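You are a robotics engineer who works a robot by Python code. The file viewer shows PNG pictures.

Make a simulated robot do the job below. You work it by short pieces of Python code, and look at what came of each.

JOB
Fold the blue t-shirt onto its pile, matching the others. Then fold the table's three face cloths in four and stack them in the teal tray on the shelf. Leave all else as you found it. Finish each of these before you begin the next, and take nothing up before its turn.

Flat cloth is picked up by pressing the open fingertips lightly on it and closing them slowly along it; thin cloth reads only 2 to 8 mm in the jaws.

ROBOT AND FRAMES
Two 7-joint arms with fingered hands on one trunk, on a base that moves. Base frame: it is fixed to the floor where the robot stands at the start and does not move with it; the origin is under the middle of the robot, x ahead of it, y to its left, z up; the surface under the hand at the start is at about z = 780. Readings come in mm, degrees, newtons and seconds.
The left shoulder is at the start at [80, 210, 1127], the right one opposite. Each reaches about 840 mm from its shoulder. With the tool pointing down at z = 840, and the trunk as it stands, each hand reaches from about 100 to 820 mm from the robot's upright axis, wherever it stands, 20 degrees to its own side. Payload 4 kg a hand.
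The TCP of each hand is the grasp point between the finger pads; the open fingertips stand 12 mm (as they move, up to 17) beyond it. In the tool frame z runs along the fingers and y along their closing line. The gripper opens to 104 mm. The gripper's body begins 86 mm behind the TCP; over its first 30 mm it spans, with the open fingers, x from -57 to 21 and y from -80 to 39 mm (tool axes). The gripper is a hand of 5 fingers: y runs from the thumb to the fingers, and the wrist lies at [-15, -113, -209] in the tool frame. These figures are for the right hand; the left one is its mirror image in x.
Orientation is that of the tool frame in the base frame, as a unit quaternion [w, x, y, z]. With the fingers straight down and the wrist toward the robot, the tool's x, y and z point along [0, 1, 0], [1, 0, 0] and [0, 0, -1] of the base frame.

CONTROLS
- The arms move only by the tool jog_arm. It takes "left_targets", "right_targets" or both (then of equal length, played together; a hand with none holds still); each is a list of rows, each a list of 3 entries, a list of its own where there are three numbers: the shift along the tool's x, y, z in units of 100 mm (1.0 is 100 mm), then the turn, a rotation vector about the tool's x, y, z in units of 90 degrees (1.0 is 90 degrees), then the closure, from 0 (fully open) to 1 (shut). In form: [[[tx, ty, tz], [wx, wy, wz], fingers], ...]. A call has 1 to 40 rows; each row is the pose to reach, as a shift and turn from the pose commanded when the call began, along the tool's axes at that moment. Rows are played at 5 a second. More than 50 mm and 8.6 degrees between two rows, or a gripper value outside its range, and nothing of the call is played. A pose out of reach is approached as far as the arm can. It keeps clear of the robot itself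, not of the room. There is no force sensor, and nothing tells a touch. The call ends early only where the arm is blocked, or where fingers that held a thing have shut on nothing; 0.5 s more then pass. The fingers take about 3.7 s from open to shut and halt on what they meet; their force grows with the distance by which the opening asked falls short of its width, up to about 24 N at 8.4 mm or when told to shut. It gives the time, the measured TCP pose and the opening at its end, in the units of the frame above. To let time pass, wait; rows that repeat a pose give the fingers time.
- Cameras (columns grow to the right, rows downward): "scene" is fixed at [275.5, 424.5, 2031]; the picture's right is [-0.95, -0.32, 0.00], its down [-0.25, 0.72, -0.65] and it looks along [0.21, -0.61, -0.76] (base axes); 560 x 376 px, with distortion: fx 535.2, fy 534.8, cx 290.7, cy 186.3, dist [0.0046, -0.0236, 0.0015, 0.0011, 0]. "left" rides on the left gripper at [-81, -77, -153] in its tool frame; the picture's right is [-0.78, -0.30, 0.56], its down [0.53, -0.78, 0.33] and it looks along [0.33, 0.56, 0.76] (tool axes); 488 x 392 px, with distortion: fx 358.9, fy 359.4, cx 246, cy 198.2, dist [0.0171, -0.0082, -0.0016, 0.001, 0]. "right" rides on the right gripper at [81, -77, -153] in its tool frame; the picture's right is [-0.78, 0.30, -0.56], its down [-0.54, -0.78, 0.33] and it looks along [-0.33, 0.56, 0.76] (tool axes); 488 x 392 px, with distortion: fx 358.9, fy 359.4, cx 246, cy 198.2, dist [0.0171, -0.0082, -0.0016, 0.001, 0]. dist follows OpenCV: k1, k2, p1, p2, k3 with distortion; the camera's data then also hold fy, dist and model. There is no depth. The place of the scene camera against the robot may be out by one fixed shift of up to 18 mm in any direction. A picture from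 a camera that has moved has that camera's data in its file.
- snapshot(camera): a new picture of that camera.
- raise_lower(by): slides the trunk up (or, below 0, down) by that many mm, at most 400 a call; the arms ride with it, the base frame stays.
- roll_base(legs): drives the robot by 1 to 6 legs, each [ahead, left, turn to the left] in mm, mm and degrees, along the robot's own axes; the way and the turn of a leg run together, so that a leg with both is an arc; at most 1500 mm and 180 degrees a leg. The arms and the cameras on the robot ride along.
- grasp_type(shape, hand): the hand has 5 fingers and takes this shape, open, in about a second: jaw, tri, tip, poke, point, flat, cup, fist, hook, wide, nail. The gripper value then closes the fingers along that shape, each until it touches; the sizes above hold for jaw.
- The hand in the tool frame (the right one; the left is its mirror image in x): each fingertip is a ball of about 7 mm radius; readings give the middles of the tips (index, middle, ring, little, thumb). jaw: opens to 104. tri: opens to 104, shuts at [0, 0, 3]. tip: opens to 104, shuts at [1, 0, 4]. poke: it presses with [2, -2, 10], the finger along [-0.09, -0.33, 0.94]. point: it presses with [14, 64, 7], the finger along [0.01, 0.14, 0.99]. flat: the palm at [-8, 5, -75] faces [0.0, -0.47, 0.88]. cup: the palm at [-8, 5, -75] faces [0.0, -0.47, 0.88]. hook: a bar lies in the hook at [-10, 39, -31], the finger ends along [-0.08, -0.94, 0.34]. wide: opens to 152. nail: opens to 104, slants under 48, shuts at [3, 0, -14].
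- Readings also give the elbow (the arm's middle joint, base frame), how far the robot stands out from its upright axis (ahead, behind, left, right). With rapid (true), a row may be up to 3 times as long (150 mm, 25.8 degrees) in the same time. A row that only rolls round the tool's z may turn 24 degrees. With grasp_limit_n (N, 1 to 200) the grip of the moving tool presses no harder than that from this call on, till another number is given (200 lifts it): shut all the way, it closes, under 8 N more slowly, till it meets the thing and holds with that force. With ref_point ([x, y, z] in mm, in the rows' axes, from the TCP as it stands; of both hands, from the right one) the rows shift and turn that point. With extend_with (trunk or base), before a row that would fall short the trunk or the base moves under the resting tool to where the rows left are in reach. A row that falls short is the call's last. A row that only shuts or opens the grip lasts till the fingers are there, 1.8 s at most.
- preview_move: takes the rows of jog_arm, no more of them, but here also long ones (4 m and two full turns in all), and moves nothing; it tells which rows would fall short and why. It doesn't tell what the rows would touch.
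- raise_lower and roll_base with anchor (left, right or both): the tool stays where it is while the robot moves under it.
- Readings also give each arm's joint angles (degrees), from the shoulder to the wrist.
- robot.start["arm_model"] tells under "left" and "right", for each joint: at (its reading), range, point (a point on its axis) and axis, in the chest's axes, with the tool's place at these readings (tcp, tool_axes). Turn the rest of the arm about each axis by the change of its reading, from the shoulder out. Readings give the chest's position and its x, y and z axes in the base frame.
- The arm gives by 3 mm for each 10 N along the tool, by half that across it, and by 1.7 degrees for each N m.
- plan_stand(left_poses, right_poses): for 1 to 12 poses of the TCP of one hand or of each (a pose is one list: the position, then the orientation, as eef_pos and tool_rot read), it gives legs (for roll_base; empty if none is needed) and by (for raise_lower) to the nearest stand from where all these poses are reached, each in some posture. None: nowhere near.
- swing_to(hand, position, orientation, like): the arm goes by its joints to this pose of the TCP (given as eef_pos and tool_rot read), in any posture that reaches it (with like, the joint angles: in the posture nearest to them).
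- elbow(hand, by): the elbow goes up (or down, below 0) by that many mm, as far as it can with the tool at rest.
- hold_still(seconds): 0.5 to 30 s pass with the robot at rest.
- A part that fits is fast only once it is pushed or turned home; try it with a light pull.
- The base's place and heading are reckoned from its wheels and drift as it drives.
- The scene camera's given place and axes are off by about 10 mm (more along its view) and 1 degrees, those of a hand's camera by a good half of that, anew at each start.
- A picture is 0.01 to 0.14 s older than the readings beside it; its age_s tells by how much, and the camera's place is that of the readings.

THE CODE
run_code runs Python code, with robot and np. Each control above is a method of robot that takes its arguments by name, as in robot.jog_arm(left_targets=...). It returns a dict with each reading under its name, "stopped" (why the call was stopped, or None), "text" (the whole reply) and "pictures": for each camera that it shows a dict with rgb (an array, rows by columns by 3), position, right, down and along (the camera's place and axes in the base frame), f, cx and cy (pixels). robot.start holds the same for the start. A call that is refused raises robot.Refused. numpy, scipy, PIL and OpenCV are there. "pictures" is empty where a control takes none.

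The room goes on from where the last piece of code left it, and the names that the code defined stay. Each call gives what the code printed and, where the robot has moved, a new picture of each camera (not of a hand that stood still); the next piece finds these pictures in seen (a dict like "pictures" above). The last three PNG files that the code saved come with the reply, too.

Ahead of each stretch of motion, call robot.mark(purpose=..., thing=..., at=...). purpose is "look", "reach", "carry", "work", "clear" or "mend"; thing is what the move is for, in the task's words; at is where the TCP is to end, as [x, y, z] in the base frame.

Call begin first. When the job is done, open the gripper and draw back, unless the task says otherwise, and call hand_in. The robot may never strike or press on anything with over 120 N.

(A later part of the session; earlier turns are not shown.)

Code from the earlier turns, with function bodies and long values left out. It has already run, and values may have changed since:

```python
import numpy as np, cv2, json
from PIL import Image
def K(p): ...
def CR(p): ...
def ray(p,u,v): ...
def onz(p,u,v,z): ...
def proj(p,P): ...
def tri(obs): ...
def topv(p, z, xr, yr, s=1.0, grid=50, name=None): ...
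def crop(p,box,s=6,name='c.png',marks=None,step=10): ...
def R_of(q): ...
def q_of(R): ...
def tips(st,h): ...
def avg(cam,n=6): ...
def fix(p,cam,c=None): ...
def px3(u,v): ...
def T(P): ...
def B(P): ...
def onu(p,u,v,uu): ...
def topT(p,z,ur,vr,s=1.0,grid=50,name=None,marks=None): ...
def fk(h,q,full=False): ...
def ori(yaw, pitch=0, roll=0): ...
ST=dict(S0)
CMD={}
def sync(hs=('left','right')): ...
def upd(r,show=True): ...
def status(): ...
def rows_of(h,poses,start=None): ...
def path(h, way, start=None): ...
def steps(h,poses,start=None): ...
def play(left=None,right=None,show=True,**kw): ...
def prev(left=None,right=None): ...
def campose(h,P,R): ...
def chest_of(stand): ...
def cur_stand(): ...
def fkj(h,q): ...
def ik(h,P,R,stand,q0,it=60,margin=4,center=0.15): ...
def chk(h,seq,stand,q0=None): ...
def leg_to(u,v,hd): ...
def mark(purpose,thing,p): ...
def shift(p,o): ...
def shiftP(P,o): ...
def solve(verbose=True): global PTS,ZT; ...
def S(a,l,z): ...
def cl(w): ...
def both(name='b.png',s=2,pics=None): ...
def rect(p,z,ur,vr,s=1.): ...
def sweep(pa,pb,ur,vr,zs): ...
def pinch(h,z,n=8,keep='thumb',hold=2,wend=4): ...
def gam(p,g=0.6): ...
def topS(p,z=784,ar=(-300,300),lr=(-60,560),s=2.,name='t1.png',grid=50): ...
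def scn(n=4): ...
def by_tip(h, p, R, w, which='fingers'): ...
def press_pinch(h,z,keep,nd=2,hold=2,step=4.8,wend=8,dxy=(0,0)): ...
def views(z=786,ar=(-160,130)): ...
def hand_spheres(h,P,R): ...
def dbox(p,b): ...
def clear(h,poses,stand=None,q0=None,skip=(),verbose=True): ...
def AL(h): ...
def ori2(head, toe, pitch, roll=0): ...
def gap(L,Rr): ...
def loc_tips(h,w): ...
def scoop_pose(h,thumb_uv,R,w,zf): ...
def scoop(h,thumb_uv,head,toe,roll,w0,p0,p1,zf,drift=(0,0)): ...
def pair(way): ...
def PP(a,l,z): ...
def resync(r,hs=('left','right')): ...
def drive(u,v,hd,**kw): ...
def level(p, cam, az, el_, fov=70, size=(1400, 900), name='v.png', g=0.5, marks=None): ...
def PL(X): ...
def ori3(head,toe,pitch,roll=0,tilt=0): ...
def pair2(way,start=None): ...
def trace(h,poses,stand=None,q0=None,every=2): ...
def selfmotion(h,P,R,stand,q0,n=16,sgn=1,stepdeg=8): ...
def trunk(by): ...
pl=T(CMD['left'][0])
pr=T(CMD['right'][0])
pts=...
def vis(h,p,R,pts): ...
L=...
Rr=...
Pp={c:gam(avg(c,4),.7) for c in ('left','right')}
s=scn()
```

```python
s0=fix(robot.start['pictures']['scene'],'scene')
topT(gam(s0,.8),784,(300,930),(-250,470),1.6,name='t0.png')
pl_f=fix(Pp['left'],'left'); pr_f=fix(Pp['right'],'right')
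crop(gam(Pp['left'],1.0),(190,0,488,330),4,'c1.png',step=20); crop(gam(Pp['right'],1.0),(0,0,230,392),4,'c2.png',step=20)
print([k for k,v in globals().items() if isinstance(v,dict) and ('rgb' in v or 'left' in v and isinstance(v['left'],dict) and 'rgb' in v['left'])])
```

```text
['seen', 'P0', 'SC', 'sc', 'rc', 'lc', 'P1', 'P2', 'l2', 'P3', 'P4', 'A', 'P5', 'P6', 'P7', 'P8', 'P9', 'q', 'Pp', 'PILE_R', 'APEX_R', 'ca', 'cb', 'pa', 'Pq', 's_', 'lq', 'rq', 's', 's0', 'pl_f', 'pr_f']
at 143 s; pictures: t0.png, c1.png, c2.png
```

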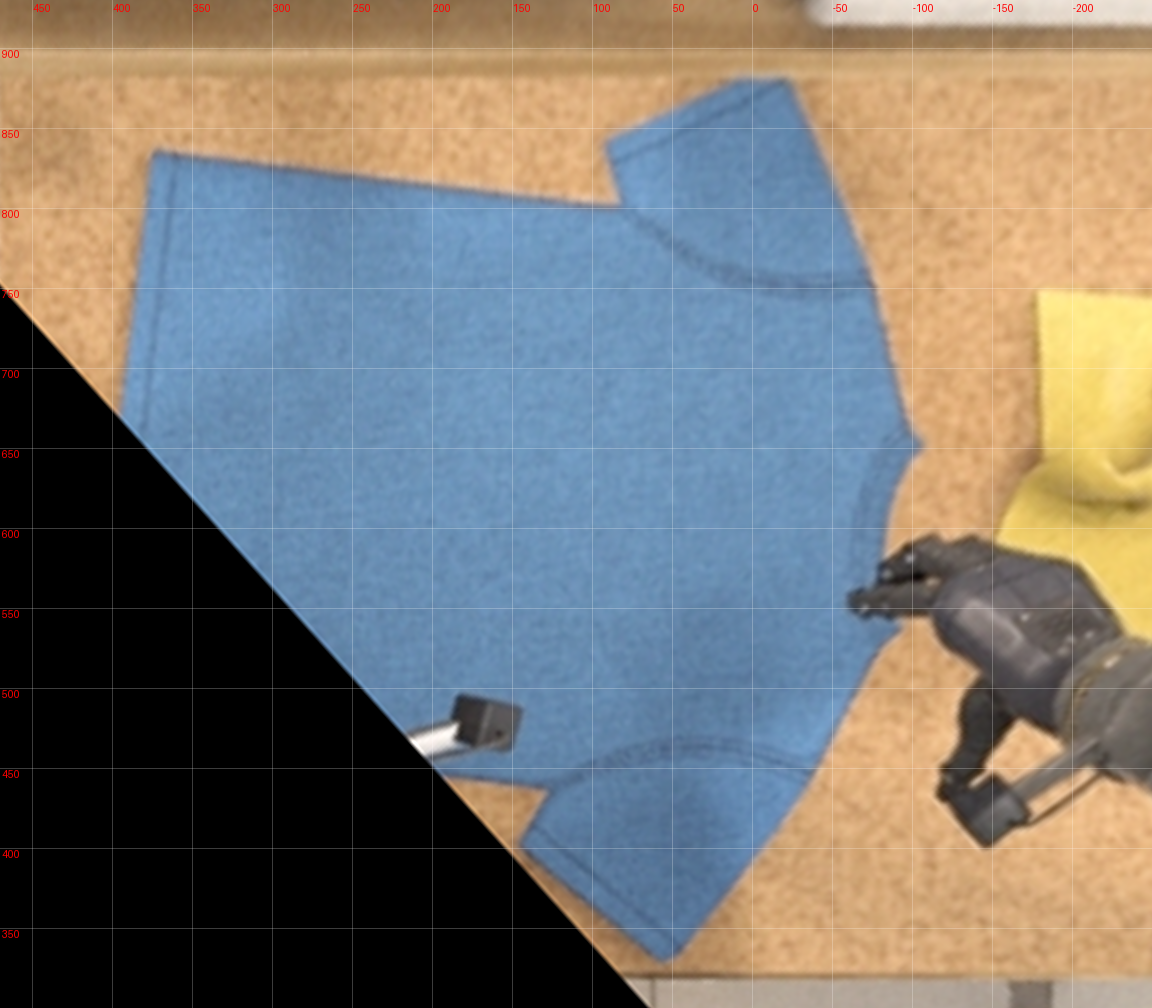

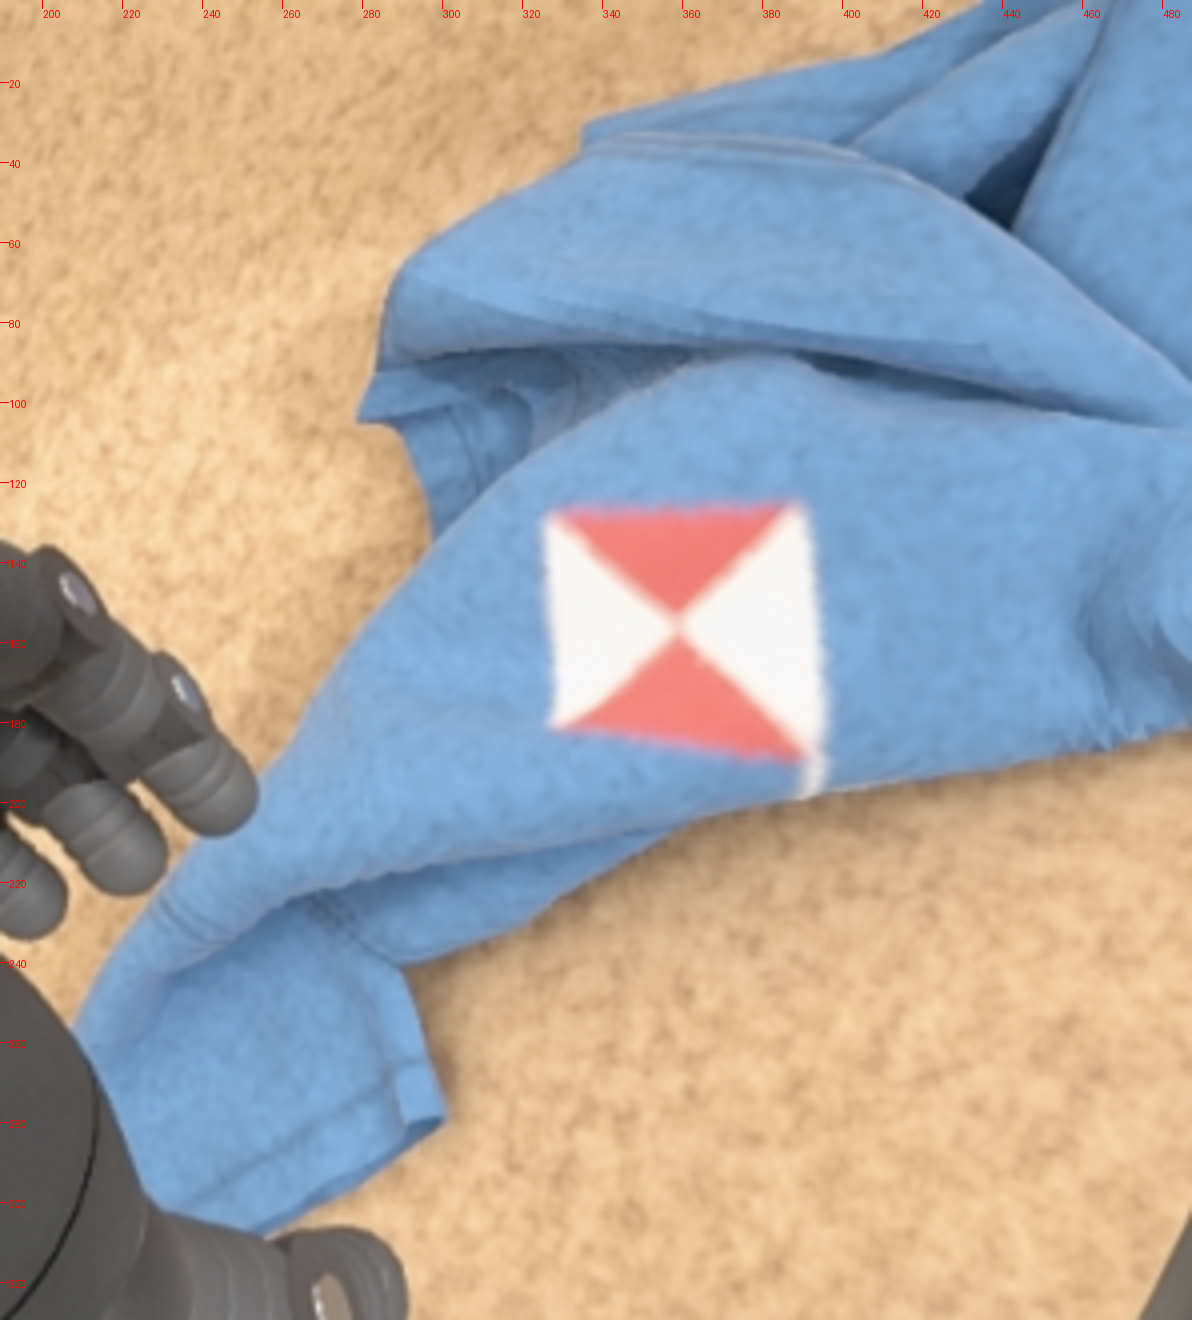

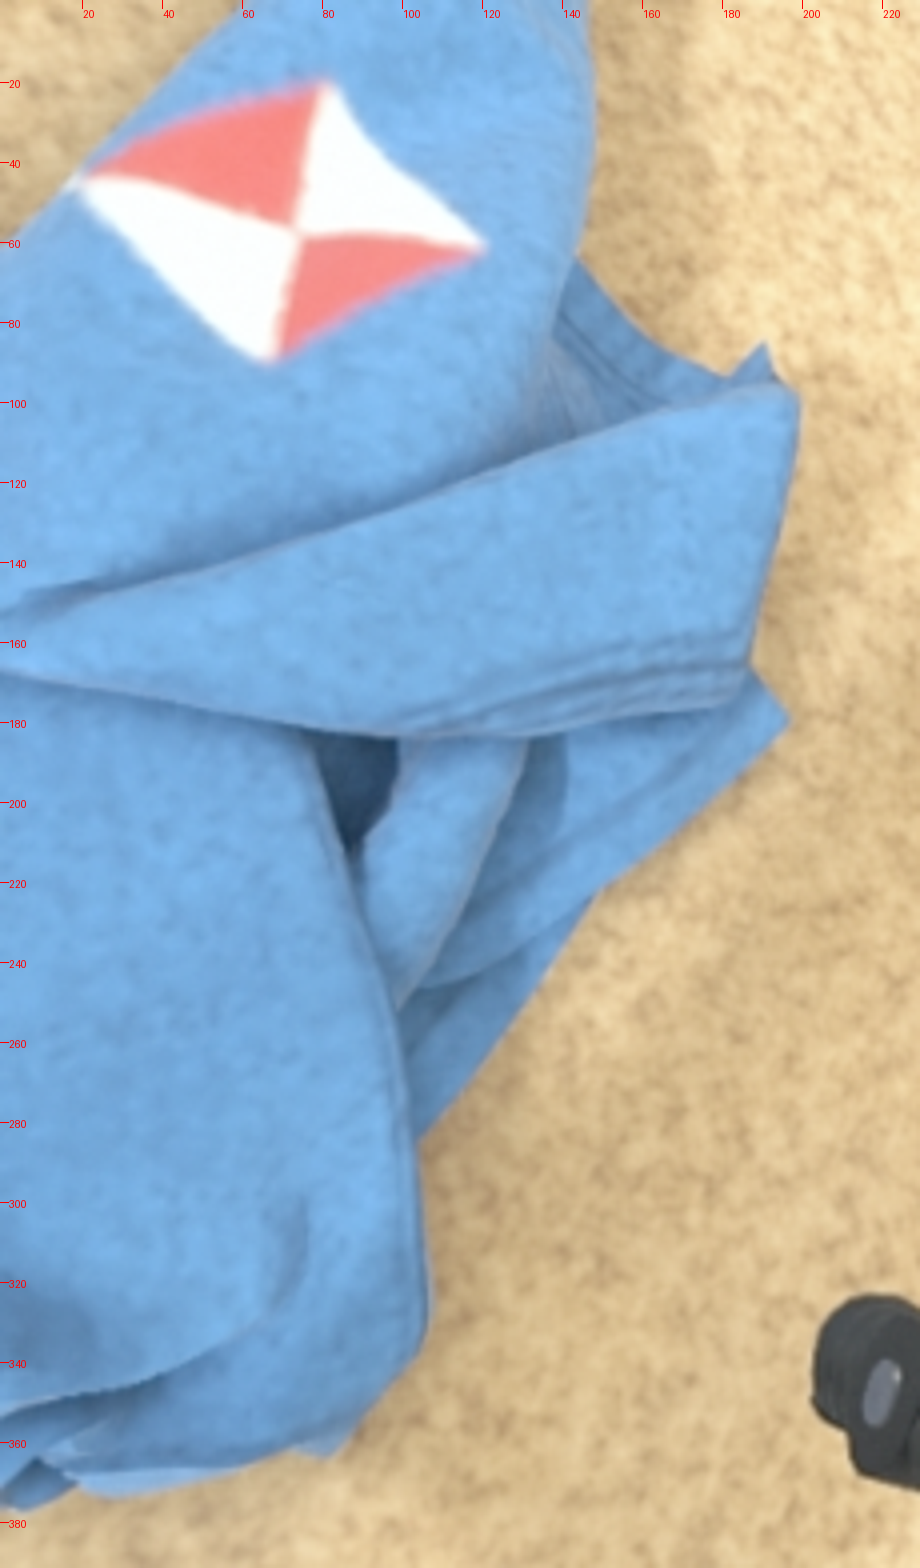

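```python
def trT(*obs):
    X,res=tri(obs); return T(X).round(1),res
print('neck',trT((pl_f,279,104),(pr_f,191,85)))
print('hem corner',trT((pl_f,335,31),(pr_f,197,180)))
print('seam end',trT((pl_f,336,38),(pr_f,186,168)))
print('peak',trT((pl_f,289,70),(pr_f,198,98)))
print('logo c',trT((pl_f,359,156),(pr_f,74,58)))
for a,b in (((326,128),(121,61)),((390,126),(68,90)),((327,181),(80,19)),((394,189),(20,44))): print(trT((pl_f,*a),(pr_f,*b)))
def plane(p,a,b):
    n=np.cross(ray(p,*a),ray(p,*b)); return n/np.linalg.norm(n),np.array(p['position'])
n,o=plane(pl_f,(296,71),(420,84))
for px in ((190,96),(160,102),(120,113),(80,129),(40,141)):
    d=ray(pr_f,*px); X=pr_f['position']+d*((o-pr_f['position'])@n)/(d@n); print(px,T(X).round())
```

```text
neck (array([556.5,  81.8, 806.8]), array([0.4, 0.4]))
hem corner (array([538.8, -10. , 789.9]), array([0.2, 0.2]))
seam end (array([527.3,   2.6, 801.2]), array([1.2, 1.2]))
peak (array([542.6,  56. , 836.4]), array([0.2, 0.2]))
logo c (array([452.9, 108.6, 818.1]), array([0.5, 0.5]))
(array([485.6,  96.8, 832.2]), array([0.2, 0.2]))
(array([438.4,  78.6, 824.9]), array([1.4, 1.4]))
(array([466.8, 139.1, 824.4]), array([0.6, 0.6]))
(array([417.2, 124.6, 812.6]), array([1.6, 1.6]))
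(190, 96) [533.  57. 841.]
(160, 102) [504.  54. 841.]
(120, 113) [469.  50. 839.]
(80, 129) [438.  44. 832.]
(40, 141) [410.  40. 830.]
at 143 s; pictures: none, as the robot has not moved
```

```python
Rg=ori(-85,0,0)
L=path('left',[(7,[517,56,895],Rg,cl(56)),(4,[517,53,822],Rg,cl(56))])
clear('left',L); print(gap(L,[CMD['right']+(0,)]),steps('left',L)); qq=trace('left',L,every=4)
L2=path('left',[(4,[515,85,915],ori(-78,0,0),1),(6,[490,260,975],ori(-40,5,0),1),(4,[440,340,915],ori(-15,10,0),1),(5,[358,358,812],ori(0,20,0),1)],start=(L[-1][0],L[-1][1],1))
trace('left',L2,q0=qq,every=4); print(steps('left',L2,L[-1]))
rr=prev(L+L2)
```

```text
left ik err 0.2 {'table': (51, 10, 0)} q [ -9.  54. -64.  26.  89. -49. -71.]
(14, 5, 2, 2) (np.float64(36.1), np.float64(7.3))
left 0 [444. 192. 958.] e 0.2 [  29.   86. -115.   94.   68.  -42.   35.] elb [ 314.  516. 1304.] wr [ 401.  255. 1184.]
left 4 [502.  86. 921.] e 0.0 [ 12.  65. -90.  62.  82. -48. -25.] elb [ 321.  433. 1188.] wr [ 486.  188. 1136.]
left 8 [517.  54. 852.] e 0.0 [ -4.  56. -71.  35.  89. -51. -64.] elb [ 305.  360. 1142.] wr [ 522.  168. 1061.]
left 10 [517.  53. 822.] e 0.0 [ -9.  54. -64.  26.  89. -49. -71.] elb [ 296.  339. 1131.] wr [ 522.  167. 1031.]
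left 0 [517.  56. 834.] e 0.0 [ -6.  53. -65.  32.  85. -50. -65.] elb [ 295.  352. 1129.] wr [ 518.  170. 1043.]
left 4 [513. 103. 929.] e 0.0 [ 14.  52. -69.  64.  68. -57. -35.] elb [ 280.  433. 1126.] wr [ 490.  218. 1137.]
left 8 [496. 232. 973.] e 0.0 [ 45.  42. -73.  92.  50. -63. -14.] elb [ 186.  507. 1088.] wr [ 418.  335. 1173.]
left 12 [455. 328. 934.] e 0.2 [ 82.   6. -78. 106.  24. -65. -25.] elb [  45.  384. 1017.] wr [ 326.  394. 1124.]
left 16 [380. 355. 840.] e 0.0 [ 59. -29. -26. 102.  36. -41. -67.] elb [ -31.  223. 1063.] wr [ 216.  386. 1010.]
left 18 [358. 358. 812.] e 0.0 [ 49. -33. -17.  97.  55. -28. -79.] elb [ -61.  226. 1074.] wr [180. 373. 970.]
(np.float64(36.9), np.float64(6.4))
every row is in reach
left fingertips at the last pose, as now bent (base frame): [[498.0, 177.0, 821.0], [505.0, 192.0, 822.0], [510.0, 208.0, 825.0], [515.0, 223.0, 838.0], [436.0, 209.0, 797.0]]
at 143 s; pictures: scene
```

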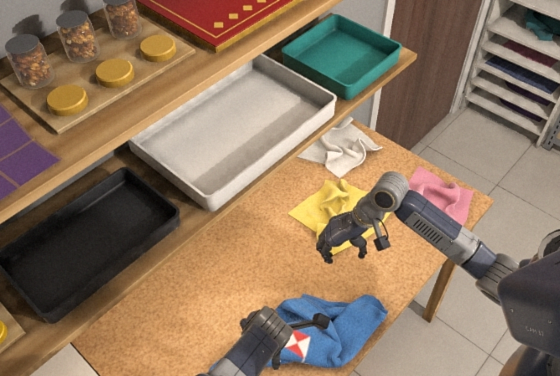

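```python
Rr=path('right',[(6,[480,-112,945],ori(42,-10,0),cl(60))])
print(gap(L,Rr))
mark('mend','blue t-shirt',[517,53,822])
play(L,Rr)
Pp={c:gam(avg(c,2),.7) for c in ('left','right')}; both('b1.png',2,Pp)
```

```text
(33, 6, 2, 2)
t 145.9 stopped None base [-23. 144.] 0.1 chest z 1315.8
  left [517.   55.5 822. ] err [0.  2.5 0. ] 0.5 w 55.4 tip z [811.2 810.7 815.  826.8 812.8] elbow [ 321.  351. 1167.]
  right [ 480.3 -111.1  943.8] err [ 0.3  0.9 -1.2] 0.3 w 58.3 tip z [926.9 926.4 931.1 942.3 940.2] elbow [ 150. -206. 1067.]
at 146 s; pictures: scene, right, left, b1.png
```

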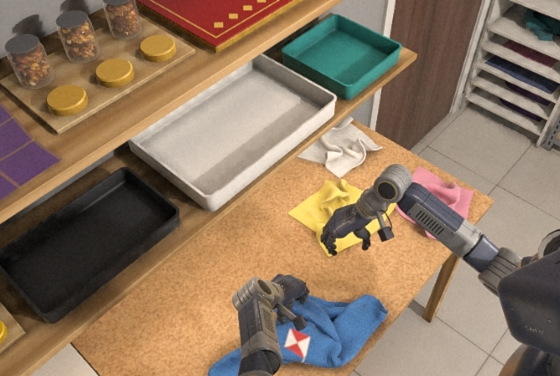

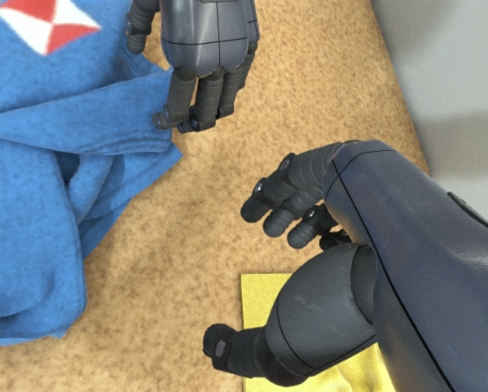

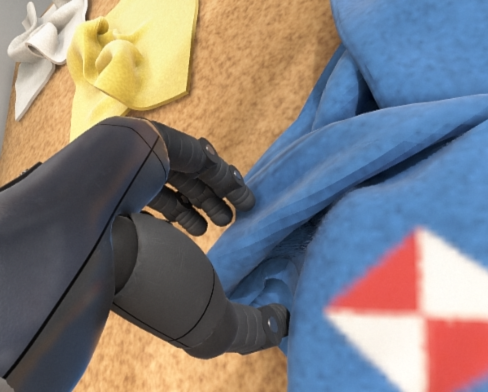

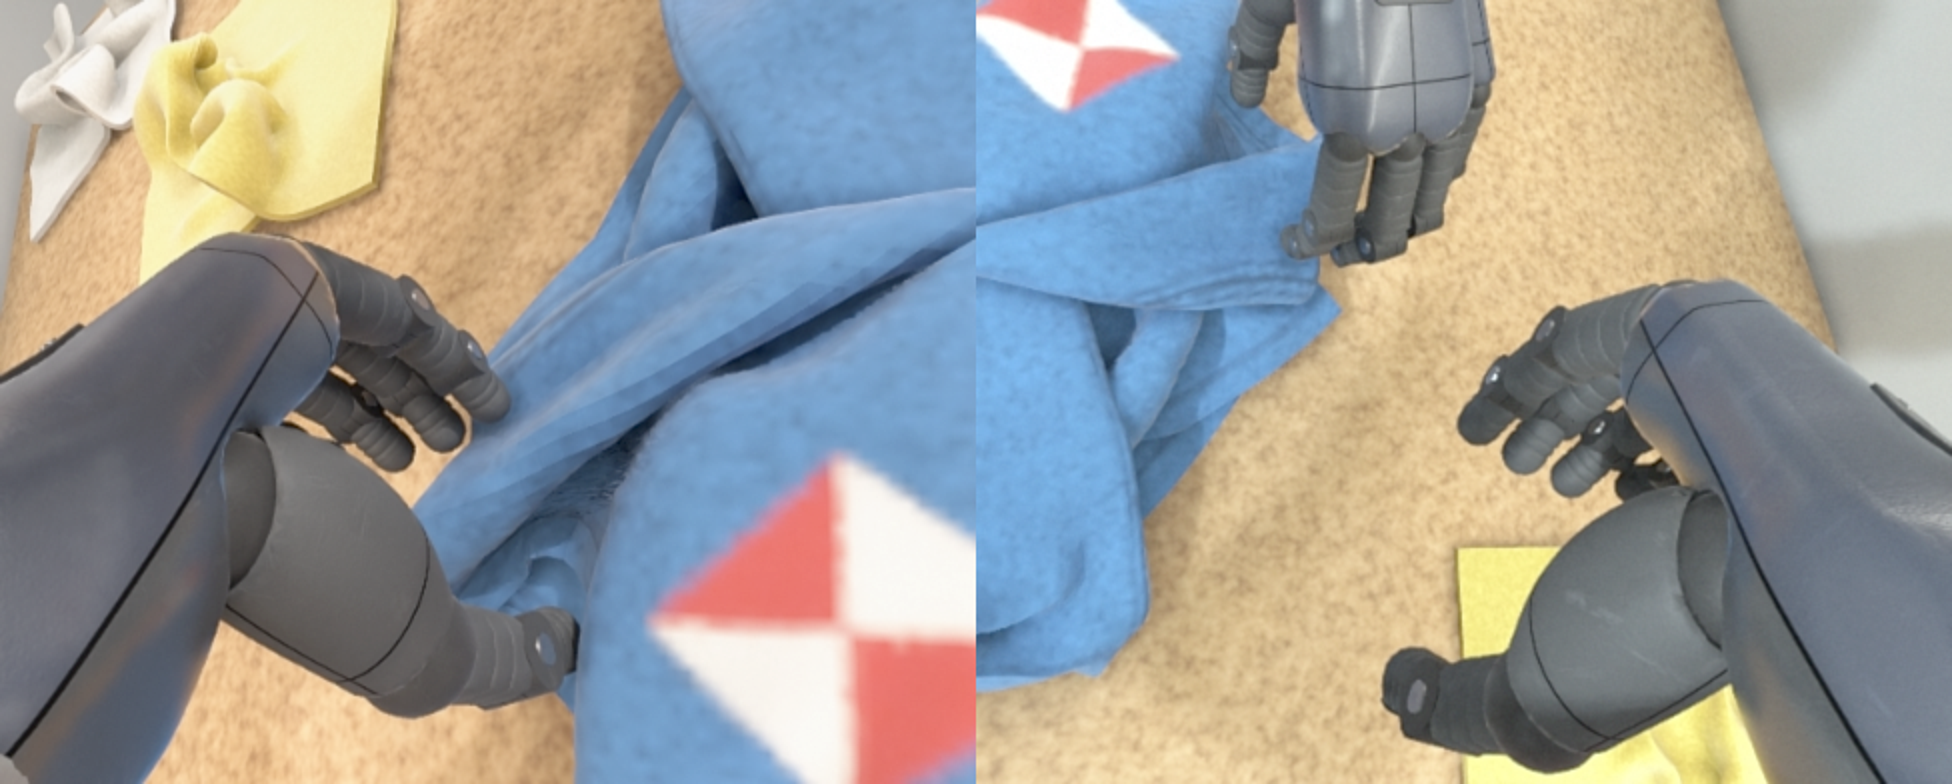

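```python
Lc=press_pinch('left',820,'mid',nd=1,dxy=(-4,0),step=5.5)
play(Lc)
w=ST['left_width']
if w>1.5:
    L2=path('left',[(4,[513,88,915],ori(-78,0,0),1),(6,[490,260,975],ori(-40,5,0),1)])
    mark('mend','blue t-shirt',[358,358,812])
    play(L2)
Pp={c:gam(avg(c,2),.7) for c in ('left','right')}; both('b1.png',2,Pp)
s=scn(); topT(gam(s,.8),790,(310,700),(-170,470),2.2,name='t.png')
```

```text
t 150.0 stopped None base [-23. 144.] 0.1 chest z 1315.8
  left [512.8  54.8 819.4] err [-0.2  1.8 -0.6] 0.5 w 6.8 tip z [808.6 809.9 811.8 824.3 811.3] elbow [ 320.  353. 1166.]
  right [ 480.1 -110.8  943.9] err [ 0.1  1.2 -1.1] 0.3 w 58.3 tip z [927.  926.5 931.2 942.4 940.3] elbow [ 150. -205. 1067.]
t 152.5 stopped None base [-23. 144.] 0.1 chest z 1315.7
  left [489.2 262.9 975.8] err [-0.8  2.9  0.8] 0.2 w 6.8 tip z [966.1 967.6 969.6 982.  967.5] elbow [ 253.  585. 1312.]
  right [ 480.1 -109.6  944.3] err [ 0.1  2.4 -0.7] 0.3 w 58.3 tip z [927.4 927.  931.6 942.9 940.7] elbow [ 150. -206. 1067.]
at 153 s; pictures: scene, left, b1.png, t.png
```

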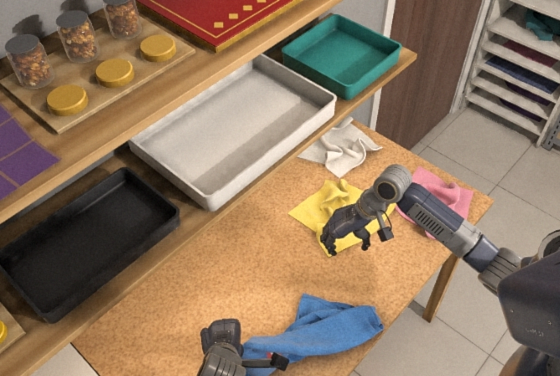

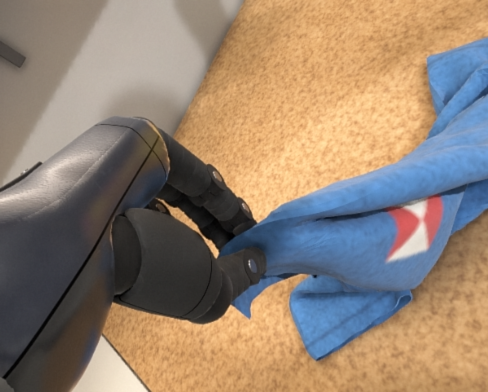

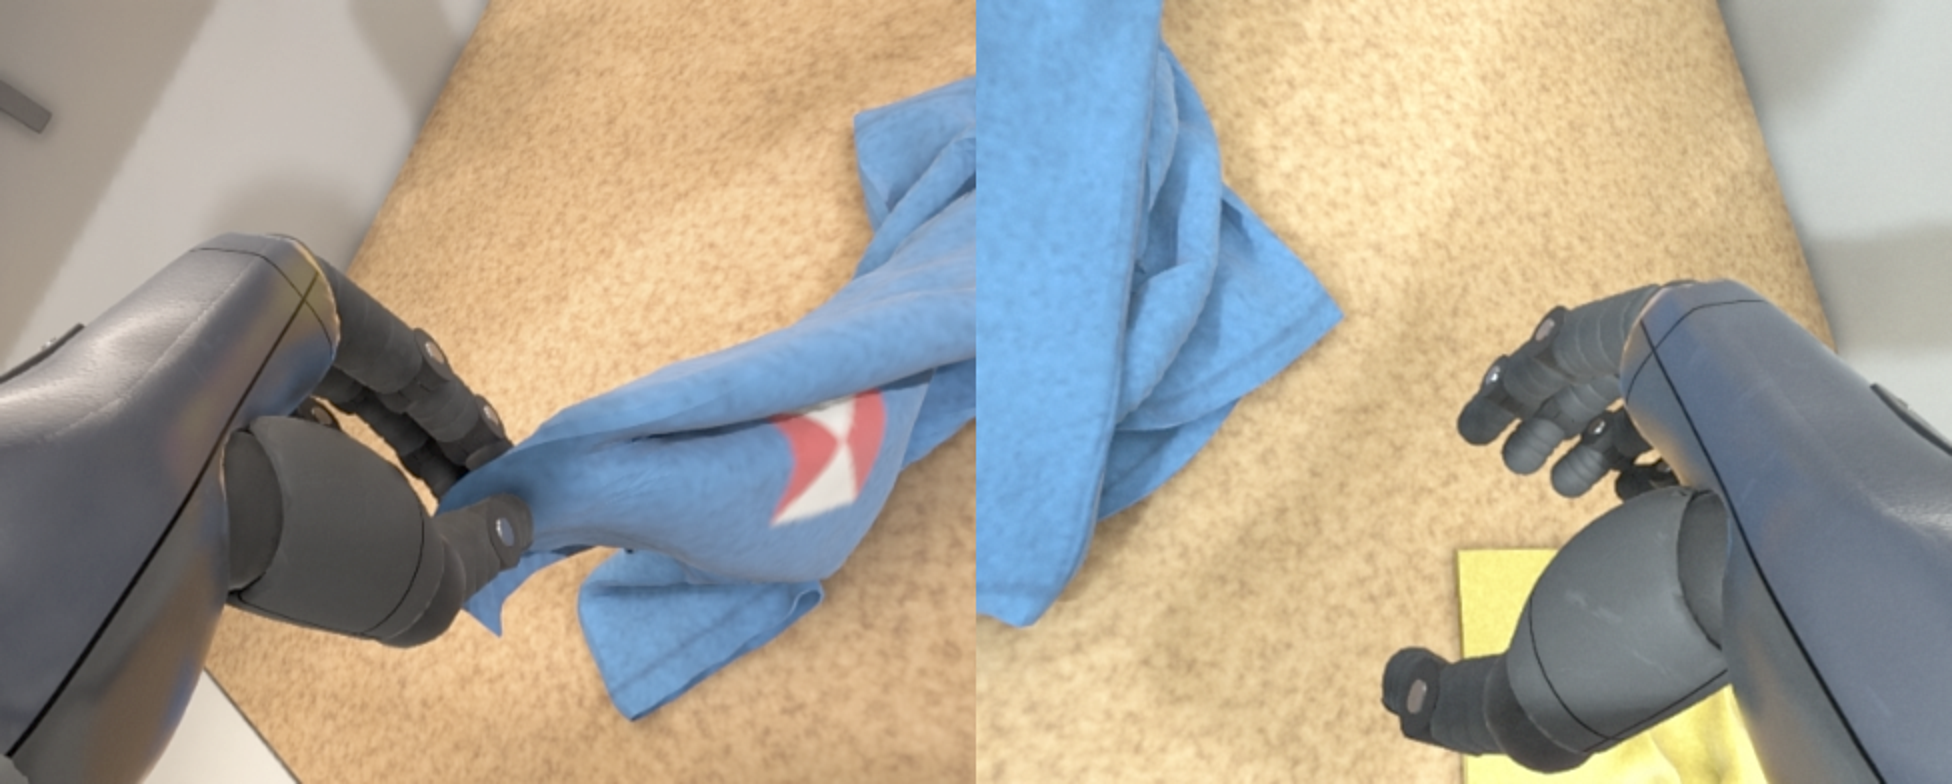

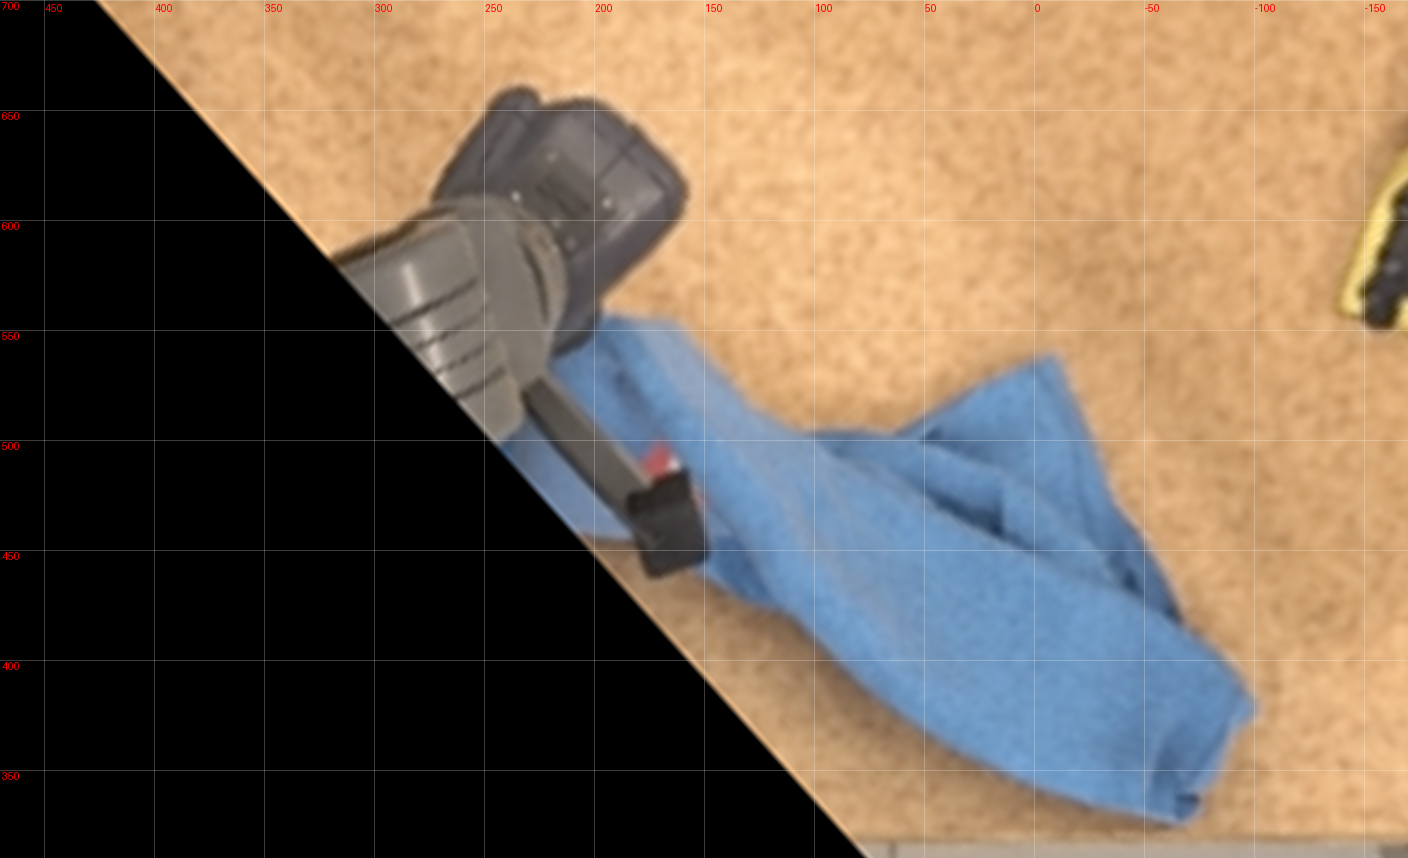

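```python
Rg=ori(-8,2,0)
Rr=path('right',[(9,[352,-48,875],Rg,cl(58))])
clear('right',Rr); trace('right',Rr,every=4); print(gap([CMD['left']+(1,)],Rr),steps('right',Rr))
mark('mend','blue t-shirt',[350,-45,792])
play(right=Rr)
Pp={c:gam(avg(c,3),.7) for c in ('left','right')}; both('b1.png',2,Pp)
pr_g=fix(Pp['right'],'right')
topT(pr_g,790,(280,560),(-150,200),3.5,name='t.png')
```

```text
right ik err 0.0 {} q [ 57. -32. -38. 114.  -7. -51. -19.]
right 0 [ 476. -110.  943.] e 0.0 [ 55.  34. -56.  88.  43. -83. -30.] elb [ 139. -202. 1062.] wr [ 419. -168. 1167.]
right 4 [405. -75. 904.] e 0.0 [ 68.  -3. -55. 108.  12. -76. -28.] elb [  35.  -43. 1017.] wr [ 310. -109. 1120.]
right 8 [352. -48. 875.] e 0.0 [ 57. -32. -38. 114.  -7. -51. -19.] elb [ -45.   74. 1070.] wr [ 230.  -46. 1080.]
(186, 8, 10, 10) (np.float64(26.4), np.float64(5.7))
t 155.3 stopped None base [-23. 144.] 0.1 chest z 1316.5
  left [489.7 263.6 975.8] err [-0.3  3.6  0.8] 0.3 w 6.8 tip z [966.1 967.6 969.7 982.1 967.5] elbow [ 255.  584. 1313.]
  right [352.6 -44.3 874.4] err [ 0.6  3.7 -0.6] 0.3 w 57.4 tip z [864.8 864.8 869.4 881.2 862.9] elbow [ -24.  120. 1094.]
at 155 s; pictures: scene, right, b1.png, t.png
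```

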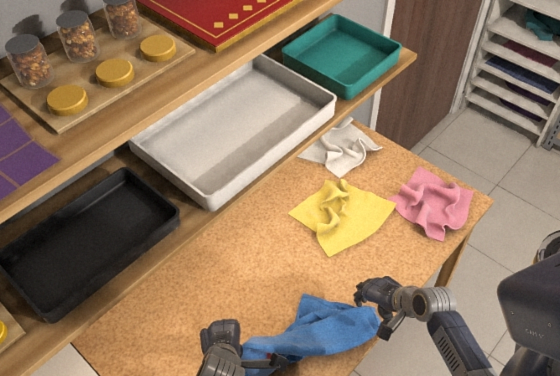

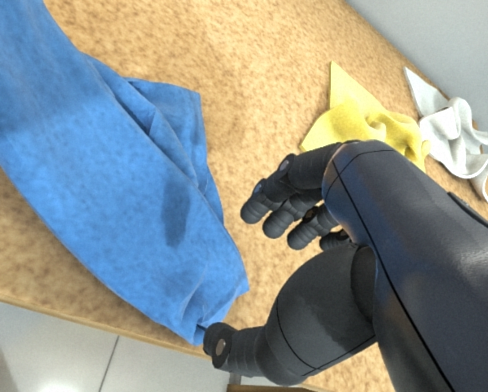

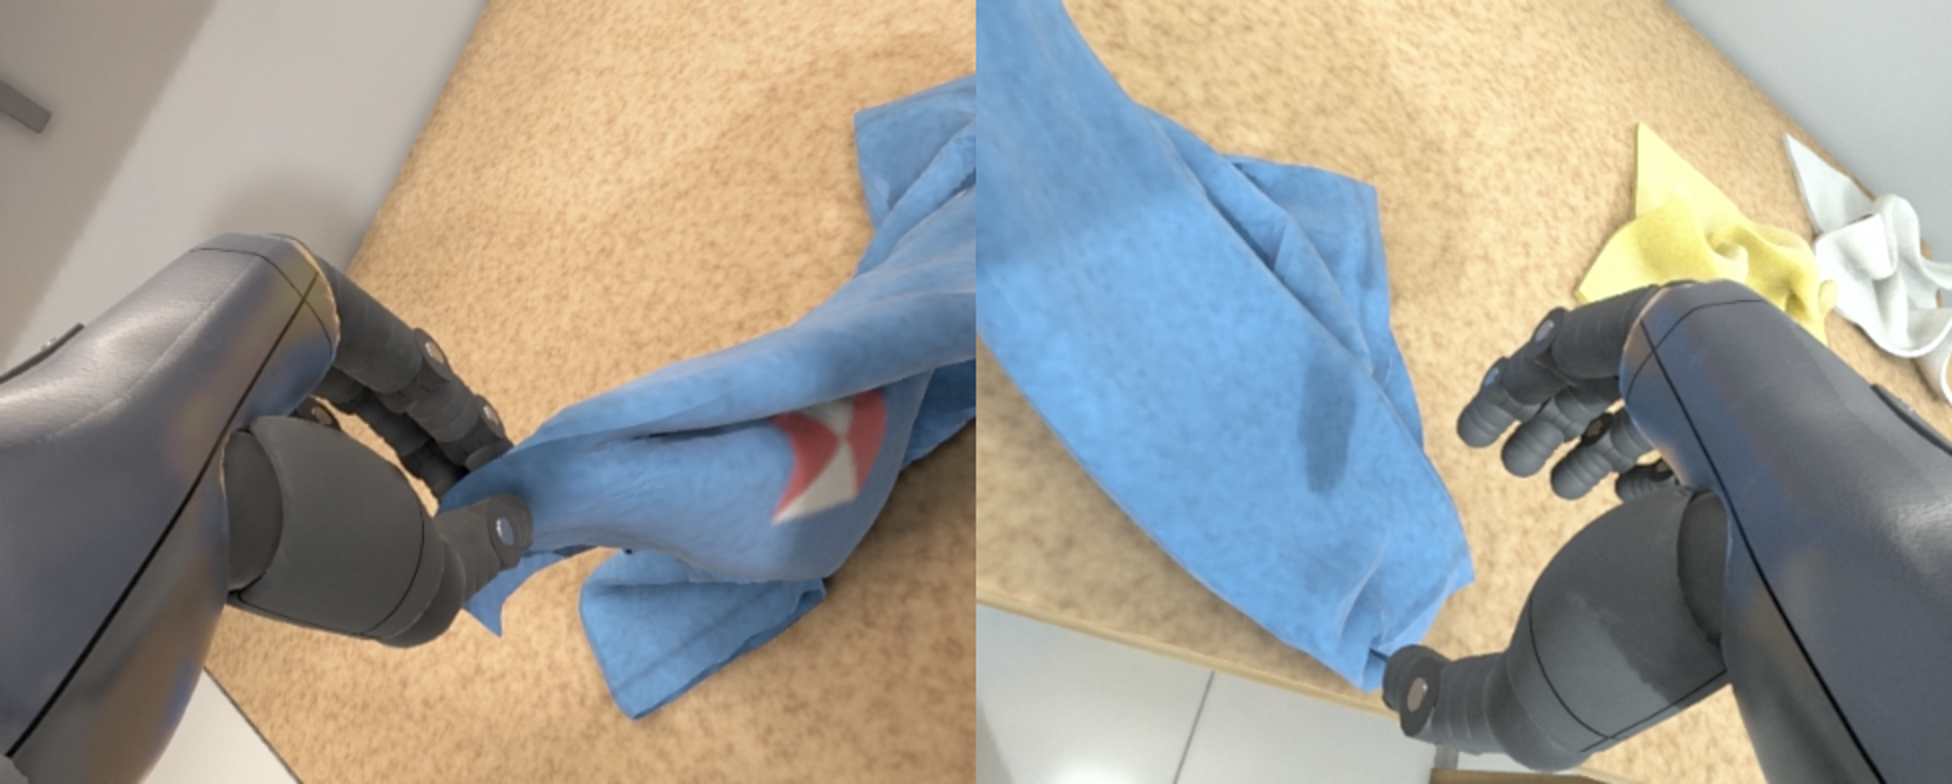

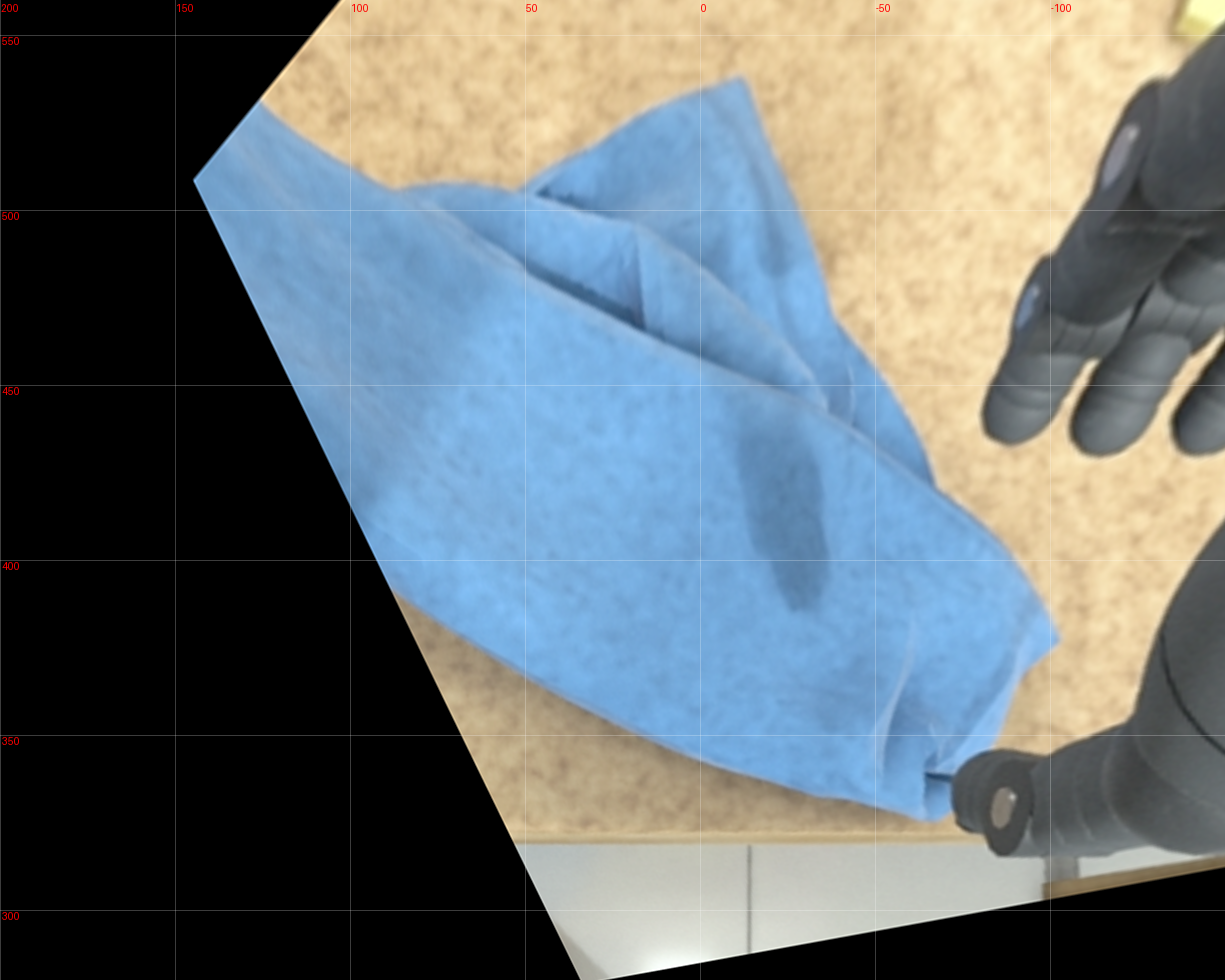

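```python
Rg=ori(-14,1,0)
Rr=path('right',[(4,[356,-42,800],Rg,cl(56))])
play(right=Rr,show=False)
Rc=press_pinch('right',792.0,'mid',nd=2,dxy=(0,0))
play(right=Rc)
Pp={c:gam(avg(c,2),.7) for c in ('left','right')}; both('b1.png',2,Pp)
```

```text
t 161.3 stopped None base [-23. 144.] 0.1 chest z 1317.1
  left [489.3 264.1 975.9] err [-0.7  4.1  0.9] 0.2 w 6.8 tip z [966.2 967.7 969.8 982.2 967.6] elbow [ 255.  584. 1313.]
  right [359.  -40.3 794.9] err [3.  1.7 2.9] 0.7 w 7.0 tip z [784.7 783.7 786.6 800.  788. ] elbow [  -8.  120. 1090.]
at 161 s; pictures: scene, right, b1.png
```

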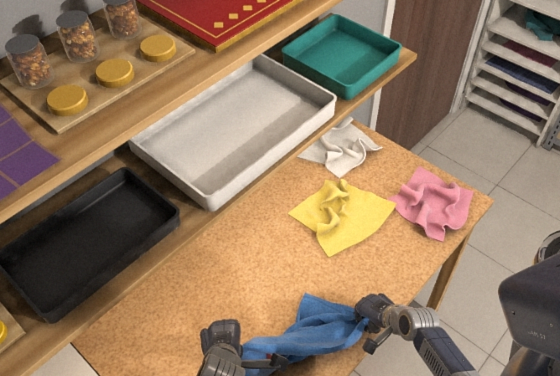

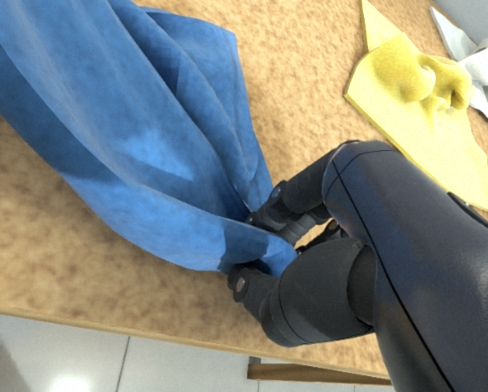

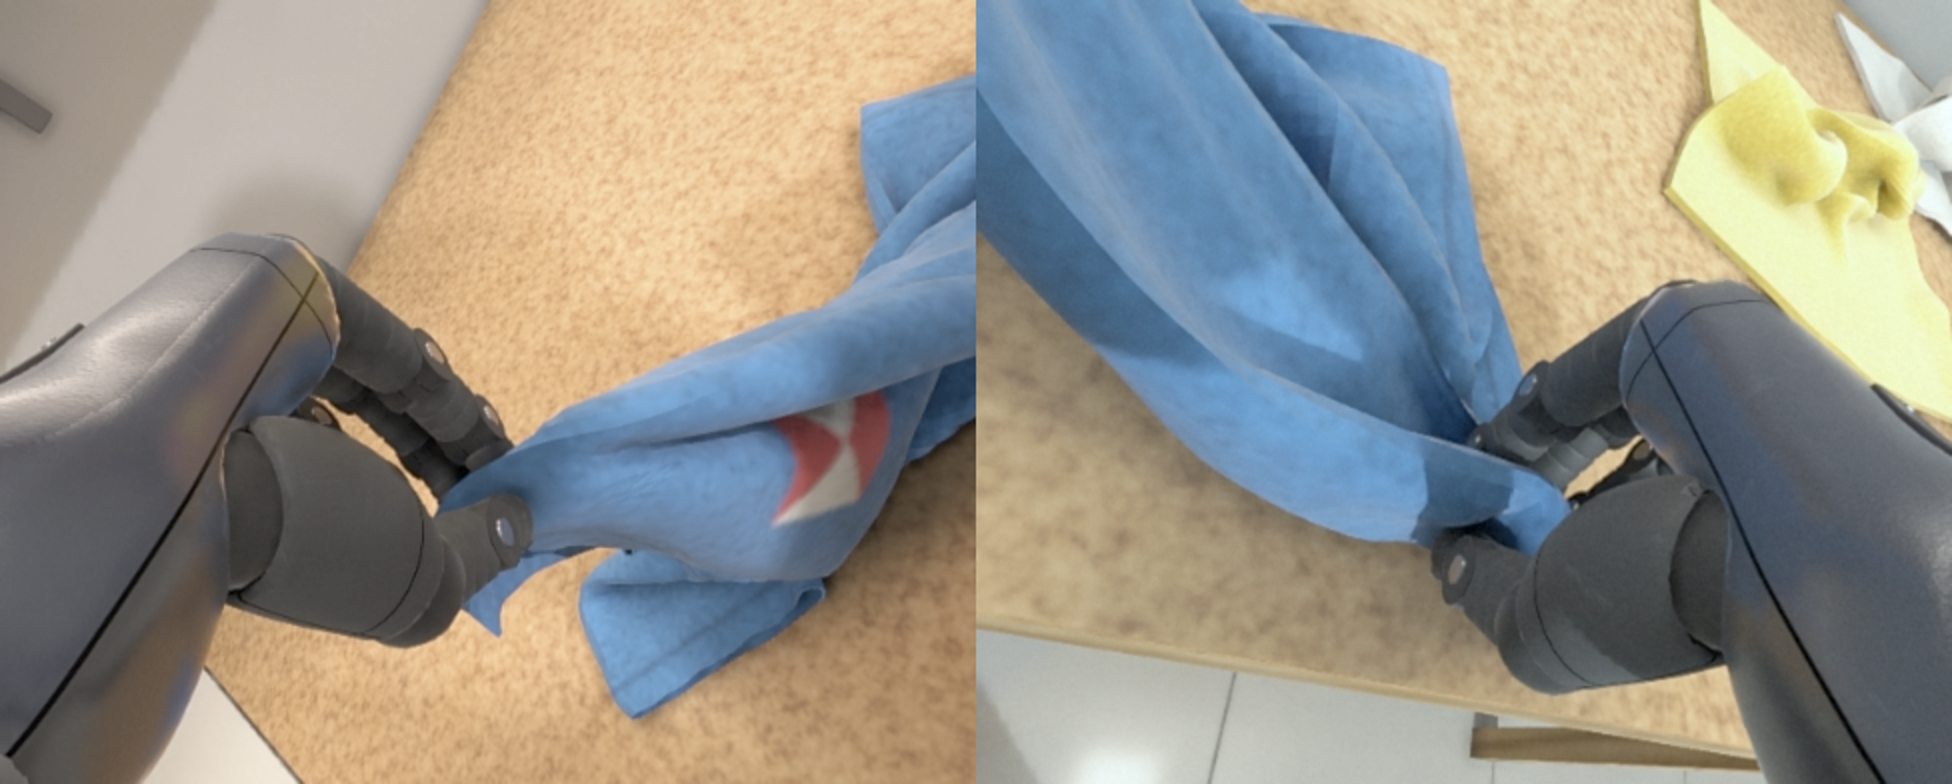

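```python
def two(way,yl=-12,yr=10,start=None):
    # way: (rows,u,z,pitch,v_left,v_right)
    return (path('left',[(n,[u,vl,z],ori(yl,pit,0),1) for n,u,z,pit,vl,vr in way],start and start[0]),
            path('right',[(n,[u,vr,z],ori(yr,pit,0),1) for n,u,z,pit,vl,vr in way],start and start[1]))
L=path('left',[(4,[515,300,1010],ori(-28,15,0),1),(5,[580,358,1015],ori(-12,35,0),1),(6,[775,365,1000],ori(-12,55,0),1)])
Rr=path('right',[(4,[420,-50,900],ori(-3,12,0),1),(5,[580,-52,1015],ori(10,35,0),1),(6,[775,-52,1000],ori(10,55,0),1)])
print([round(float(np.linalg.norm(a[0]-b[0]))) for a,b in zip(L,Rr)])
qL=clear('left',L); qR=clear('right',Rr); print(steps('left',L),steps('right',Rr)); trace('left',L,every=5); trace('right',Rr,every=5)
L2,R2=two([(5,640,950,45,365,-52),(5,490,875,30,365,-52),(5,368,806,20,365,-52)],start=(L[-1],Rr[-1]))
clear('left',L2,q0=qL); clear('right',R2,q0=qR); rr=prev(L+L2,Rr+R2)
```

```text
[377, 377, 378, 379, 381, 387, 396, 405, 410, 412, 414, 415, 416, 417, 417]
left ik err 0.0 {'shelf': (28, 11, 4)} q [ 21.  50. -51.  28.  15.  24.  23.]
right ik err 0.0 {'shelf': (24, 10, 4), 'table': (36, 0, 0)} q [ 21.  51. -61.  31.  40.  23.   6.]
(np.float64(44.6), np.float64(5.1)) (np.float64(44.5), np.float64(5.3))
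left 0 [492. 264. 980.] e 0.0 [  51.   78. -111.   99.   52.  -30.   30.] elb [ 230.  599. 1261.] wr [ 389.  360. 1173.]
left 5 [ 535.  327. 1013.] e 0.0 [ 68.  54. -97. 101.  32. -34.  24.] elb [ 130.  593. 1143.] wr [ 367.  408. 1161.]
left 10 [ 647.  362. 1011.] e 0.0 [ 55.  38. -76.  78.  15. -12.  23.] elb [ 147.  520. 1079.] wr [ 431.  423. 1092.]
left 14 [ 775.  365. 1000.] e 0.0 [ 21.  50. -51.  28.  15.  24.  23.] elb [ 260.  452. 1115.] wr [ 547.  429. 1027.]
right 0 [362. -43. 804.] e 0.0 [ 67. -34. -39.  99.  -4. -34. -26.] elb [ -25.  100. 1078.] wr [ 235.  -34. 1006.]
right 5 [476. -51. 958.] e 0.0 [ 54.  -9. -46. 110.   9. -47. -16.] elb [  13.  -22. 1023.] wr [ 295.  -75. 1112.]
right 10 [ 659.  -52. 1011.] e 0.0 [ 39.  27. -48.  77.  28. -17.  -8.] elb [ 148. -151. 1045.] wr [ 441. -106. 1092.]
right 14 [ 775.  -52. 1000.] e 0.0 [ 21.  51. -61.  31.  40.  23.   6.] elb [ 264. -159. 1121.] wr [ 545. -108. 1027.]
left ik err 49.1 {'shelf': (45, 0, 4), 'table': (39, 14, 7)} q [ 103.   46. -143.   93.  -60.  -20.  101.]
right ik err 69.7 {'shelf': (45, 0, 4), 'table': (39, 14, 7)} q [ 103.   44. -143.   94.  -57.  -25.   98.]
right hand would fall short: row 29, 30 (row 29: joint 1, 3 at its end (1 is at the shoulder); short by 14.0 mm and 1.0 degrees; another posture of the arm reaches the last pose; with extend_with the robot looks for a place from which the rows are in reach)
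left fingertips at the last pose, as now bent (base frame): [[487.0, 189.0, 807.0], [494.0, 202.0, 808.0], [499.0, 217.0, 809.0], [507.0, 232.0, 821.0], [477.0, 200.0, 804.0]]
right fingertips at the last pose, as now bent (base frame): [[335.0, -187.0, 805.0], [331.0, -201.0, 805.0], [321.0, -216.0, 805.0], [315.0, -229.0, 818.0], [318.0, -186.0, 803.0]]
at 162 s; pictures: scene
```

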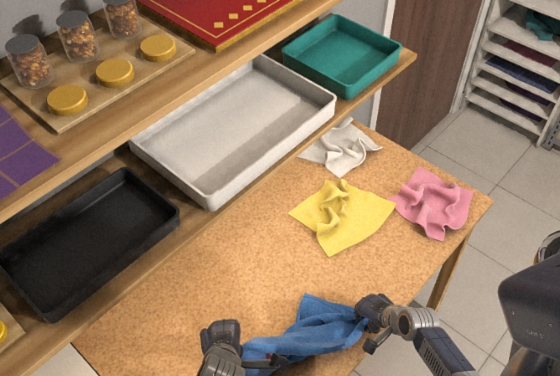

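```python
L=path('left',[(4,[505,300,1025],ori(-28,10,0),1),(8,[535,362,1165],ori(-12,28,0),1)])
Rr=path('right',[(4,[405,-50,905],ori(-5,10,0),1),(8,[535,-52,1165],ori(10,28,0),1)])
print([round(float(np.linalg.norm(a[0]-b[0]))) for a,b in zip(L,Rr)])
qL=clear('left',L); qR=clear('right',Rr); print(steps('left',L),steps('right',Rr))
rr=prev(L,Rr)
if 'every row' in rr['text']:
    mark('mend','blue t-shirt',[535,362,1165])
    play(L,Rr)
    Pp={c:gam(avg(c,2),.7) for c in ('left','right')}; both('b1.png',2,Pp)
    s=scn(); Image.fromarray(gam(s,.8)['rgb']).resize((1400,940),Image.BICUBIC).save('s.png')
```

```text
[378, 379, 381, 383, 385, 387, 391, 396, 402, 408, 412, 414]
left ik err 0.0 {'shelf': (56, 8, 1)} q [ 66.  62. -76. 114.  37. -55.  32.]
right ik err 0.0 {'table': (36, 0, 0)} q [ 47.  38. -48. 115.  26. -72.  11.]
(np.float64(25.8), np.float64(3.2)) (np.float64(48.1), np.float64(3.2))
every row is in reach
left fingertips at the last pose, as now bent (base frame): [[641.0, 122.0, 1167.0], [647.0, 134.0, 1168.0], [653.0, 150.0, 1168.0], [658.0, 165.0, 1180.0], [630.0, 132.0, 1163.0]]
right fingertips at the last pose, as now bent (base frame): [[487.0, -252.0, 1167.0], [483.0, -265.0, 1166.0], [473.0, -281.0, 1166.0], [465.0, -293.0, 1178.0], [471.0, -251.0, 1162.0]]
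t 165.3 stopped None base [-23. 144.] 0.1 chest z 1316.3
  left [ 534.8  364.  1166.2] err [-0.2  2.   1.2] 0.1 w 6.8 tip z [1160.8 1162.  1162.5 1174.  1157.5] elbow [ 142.  644. 1304.]
  right [ 534.4  -50.8 1166.4] err [-0.6  1.2  1.4] 0.6 w 0.0 tip z [1159.  1160.3 1158.8 1170.7 1157.5] elbow [ 164. -230. 1089.]
at 166 s; pictures: scene, right, left, b1.png, s.png
```

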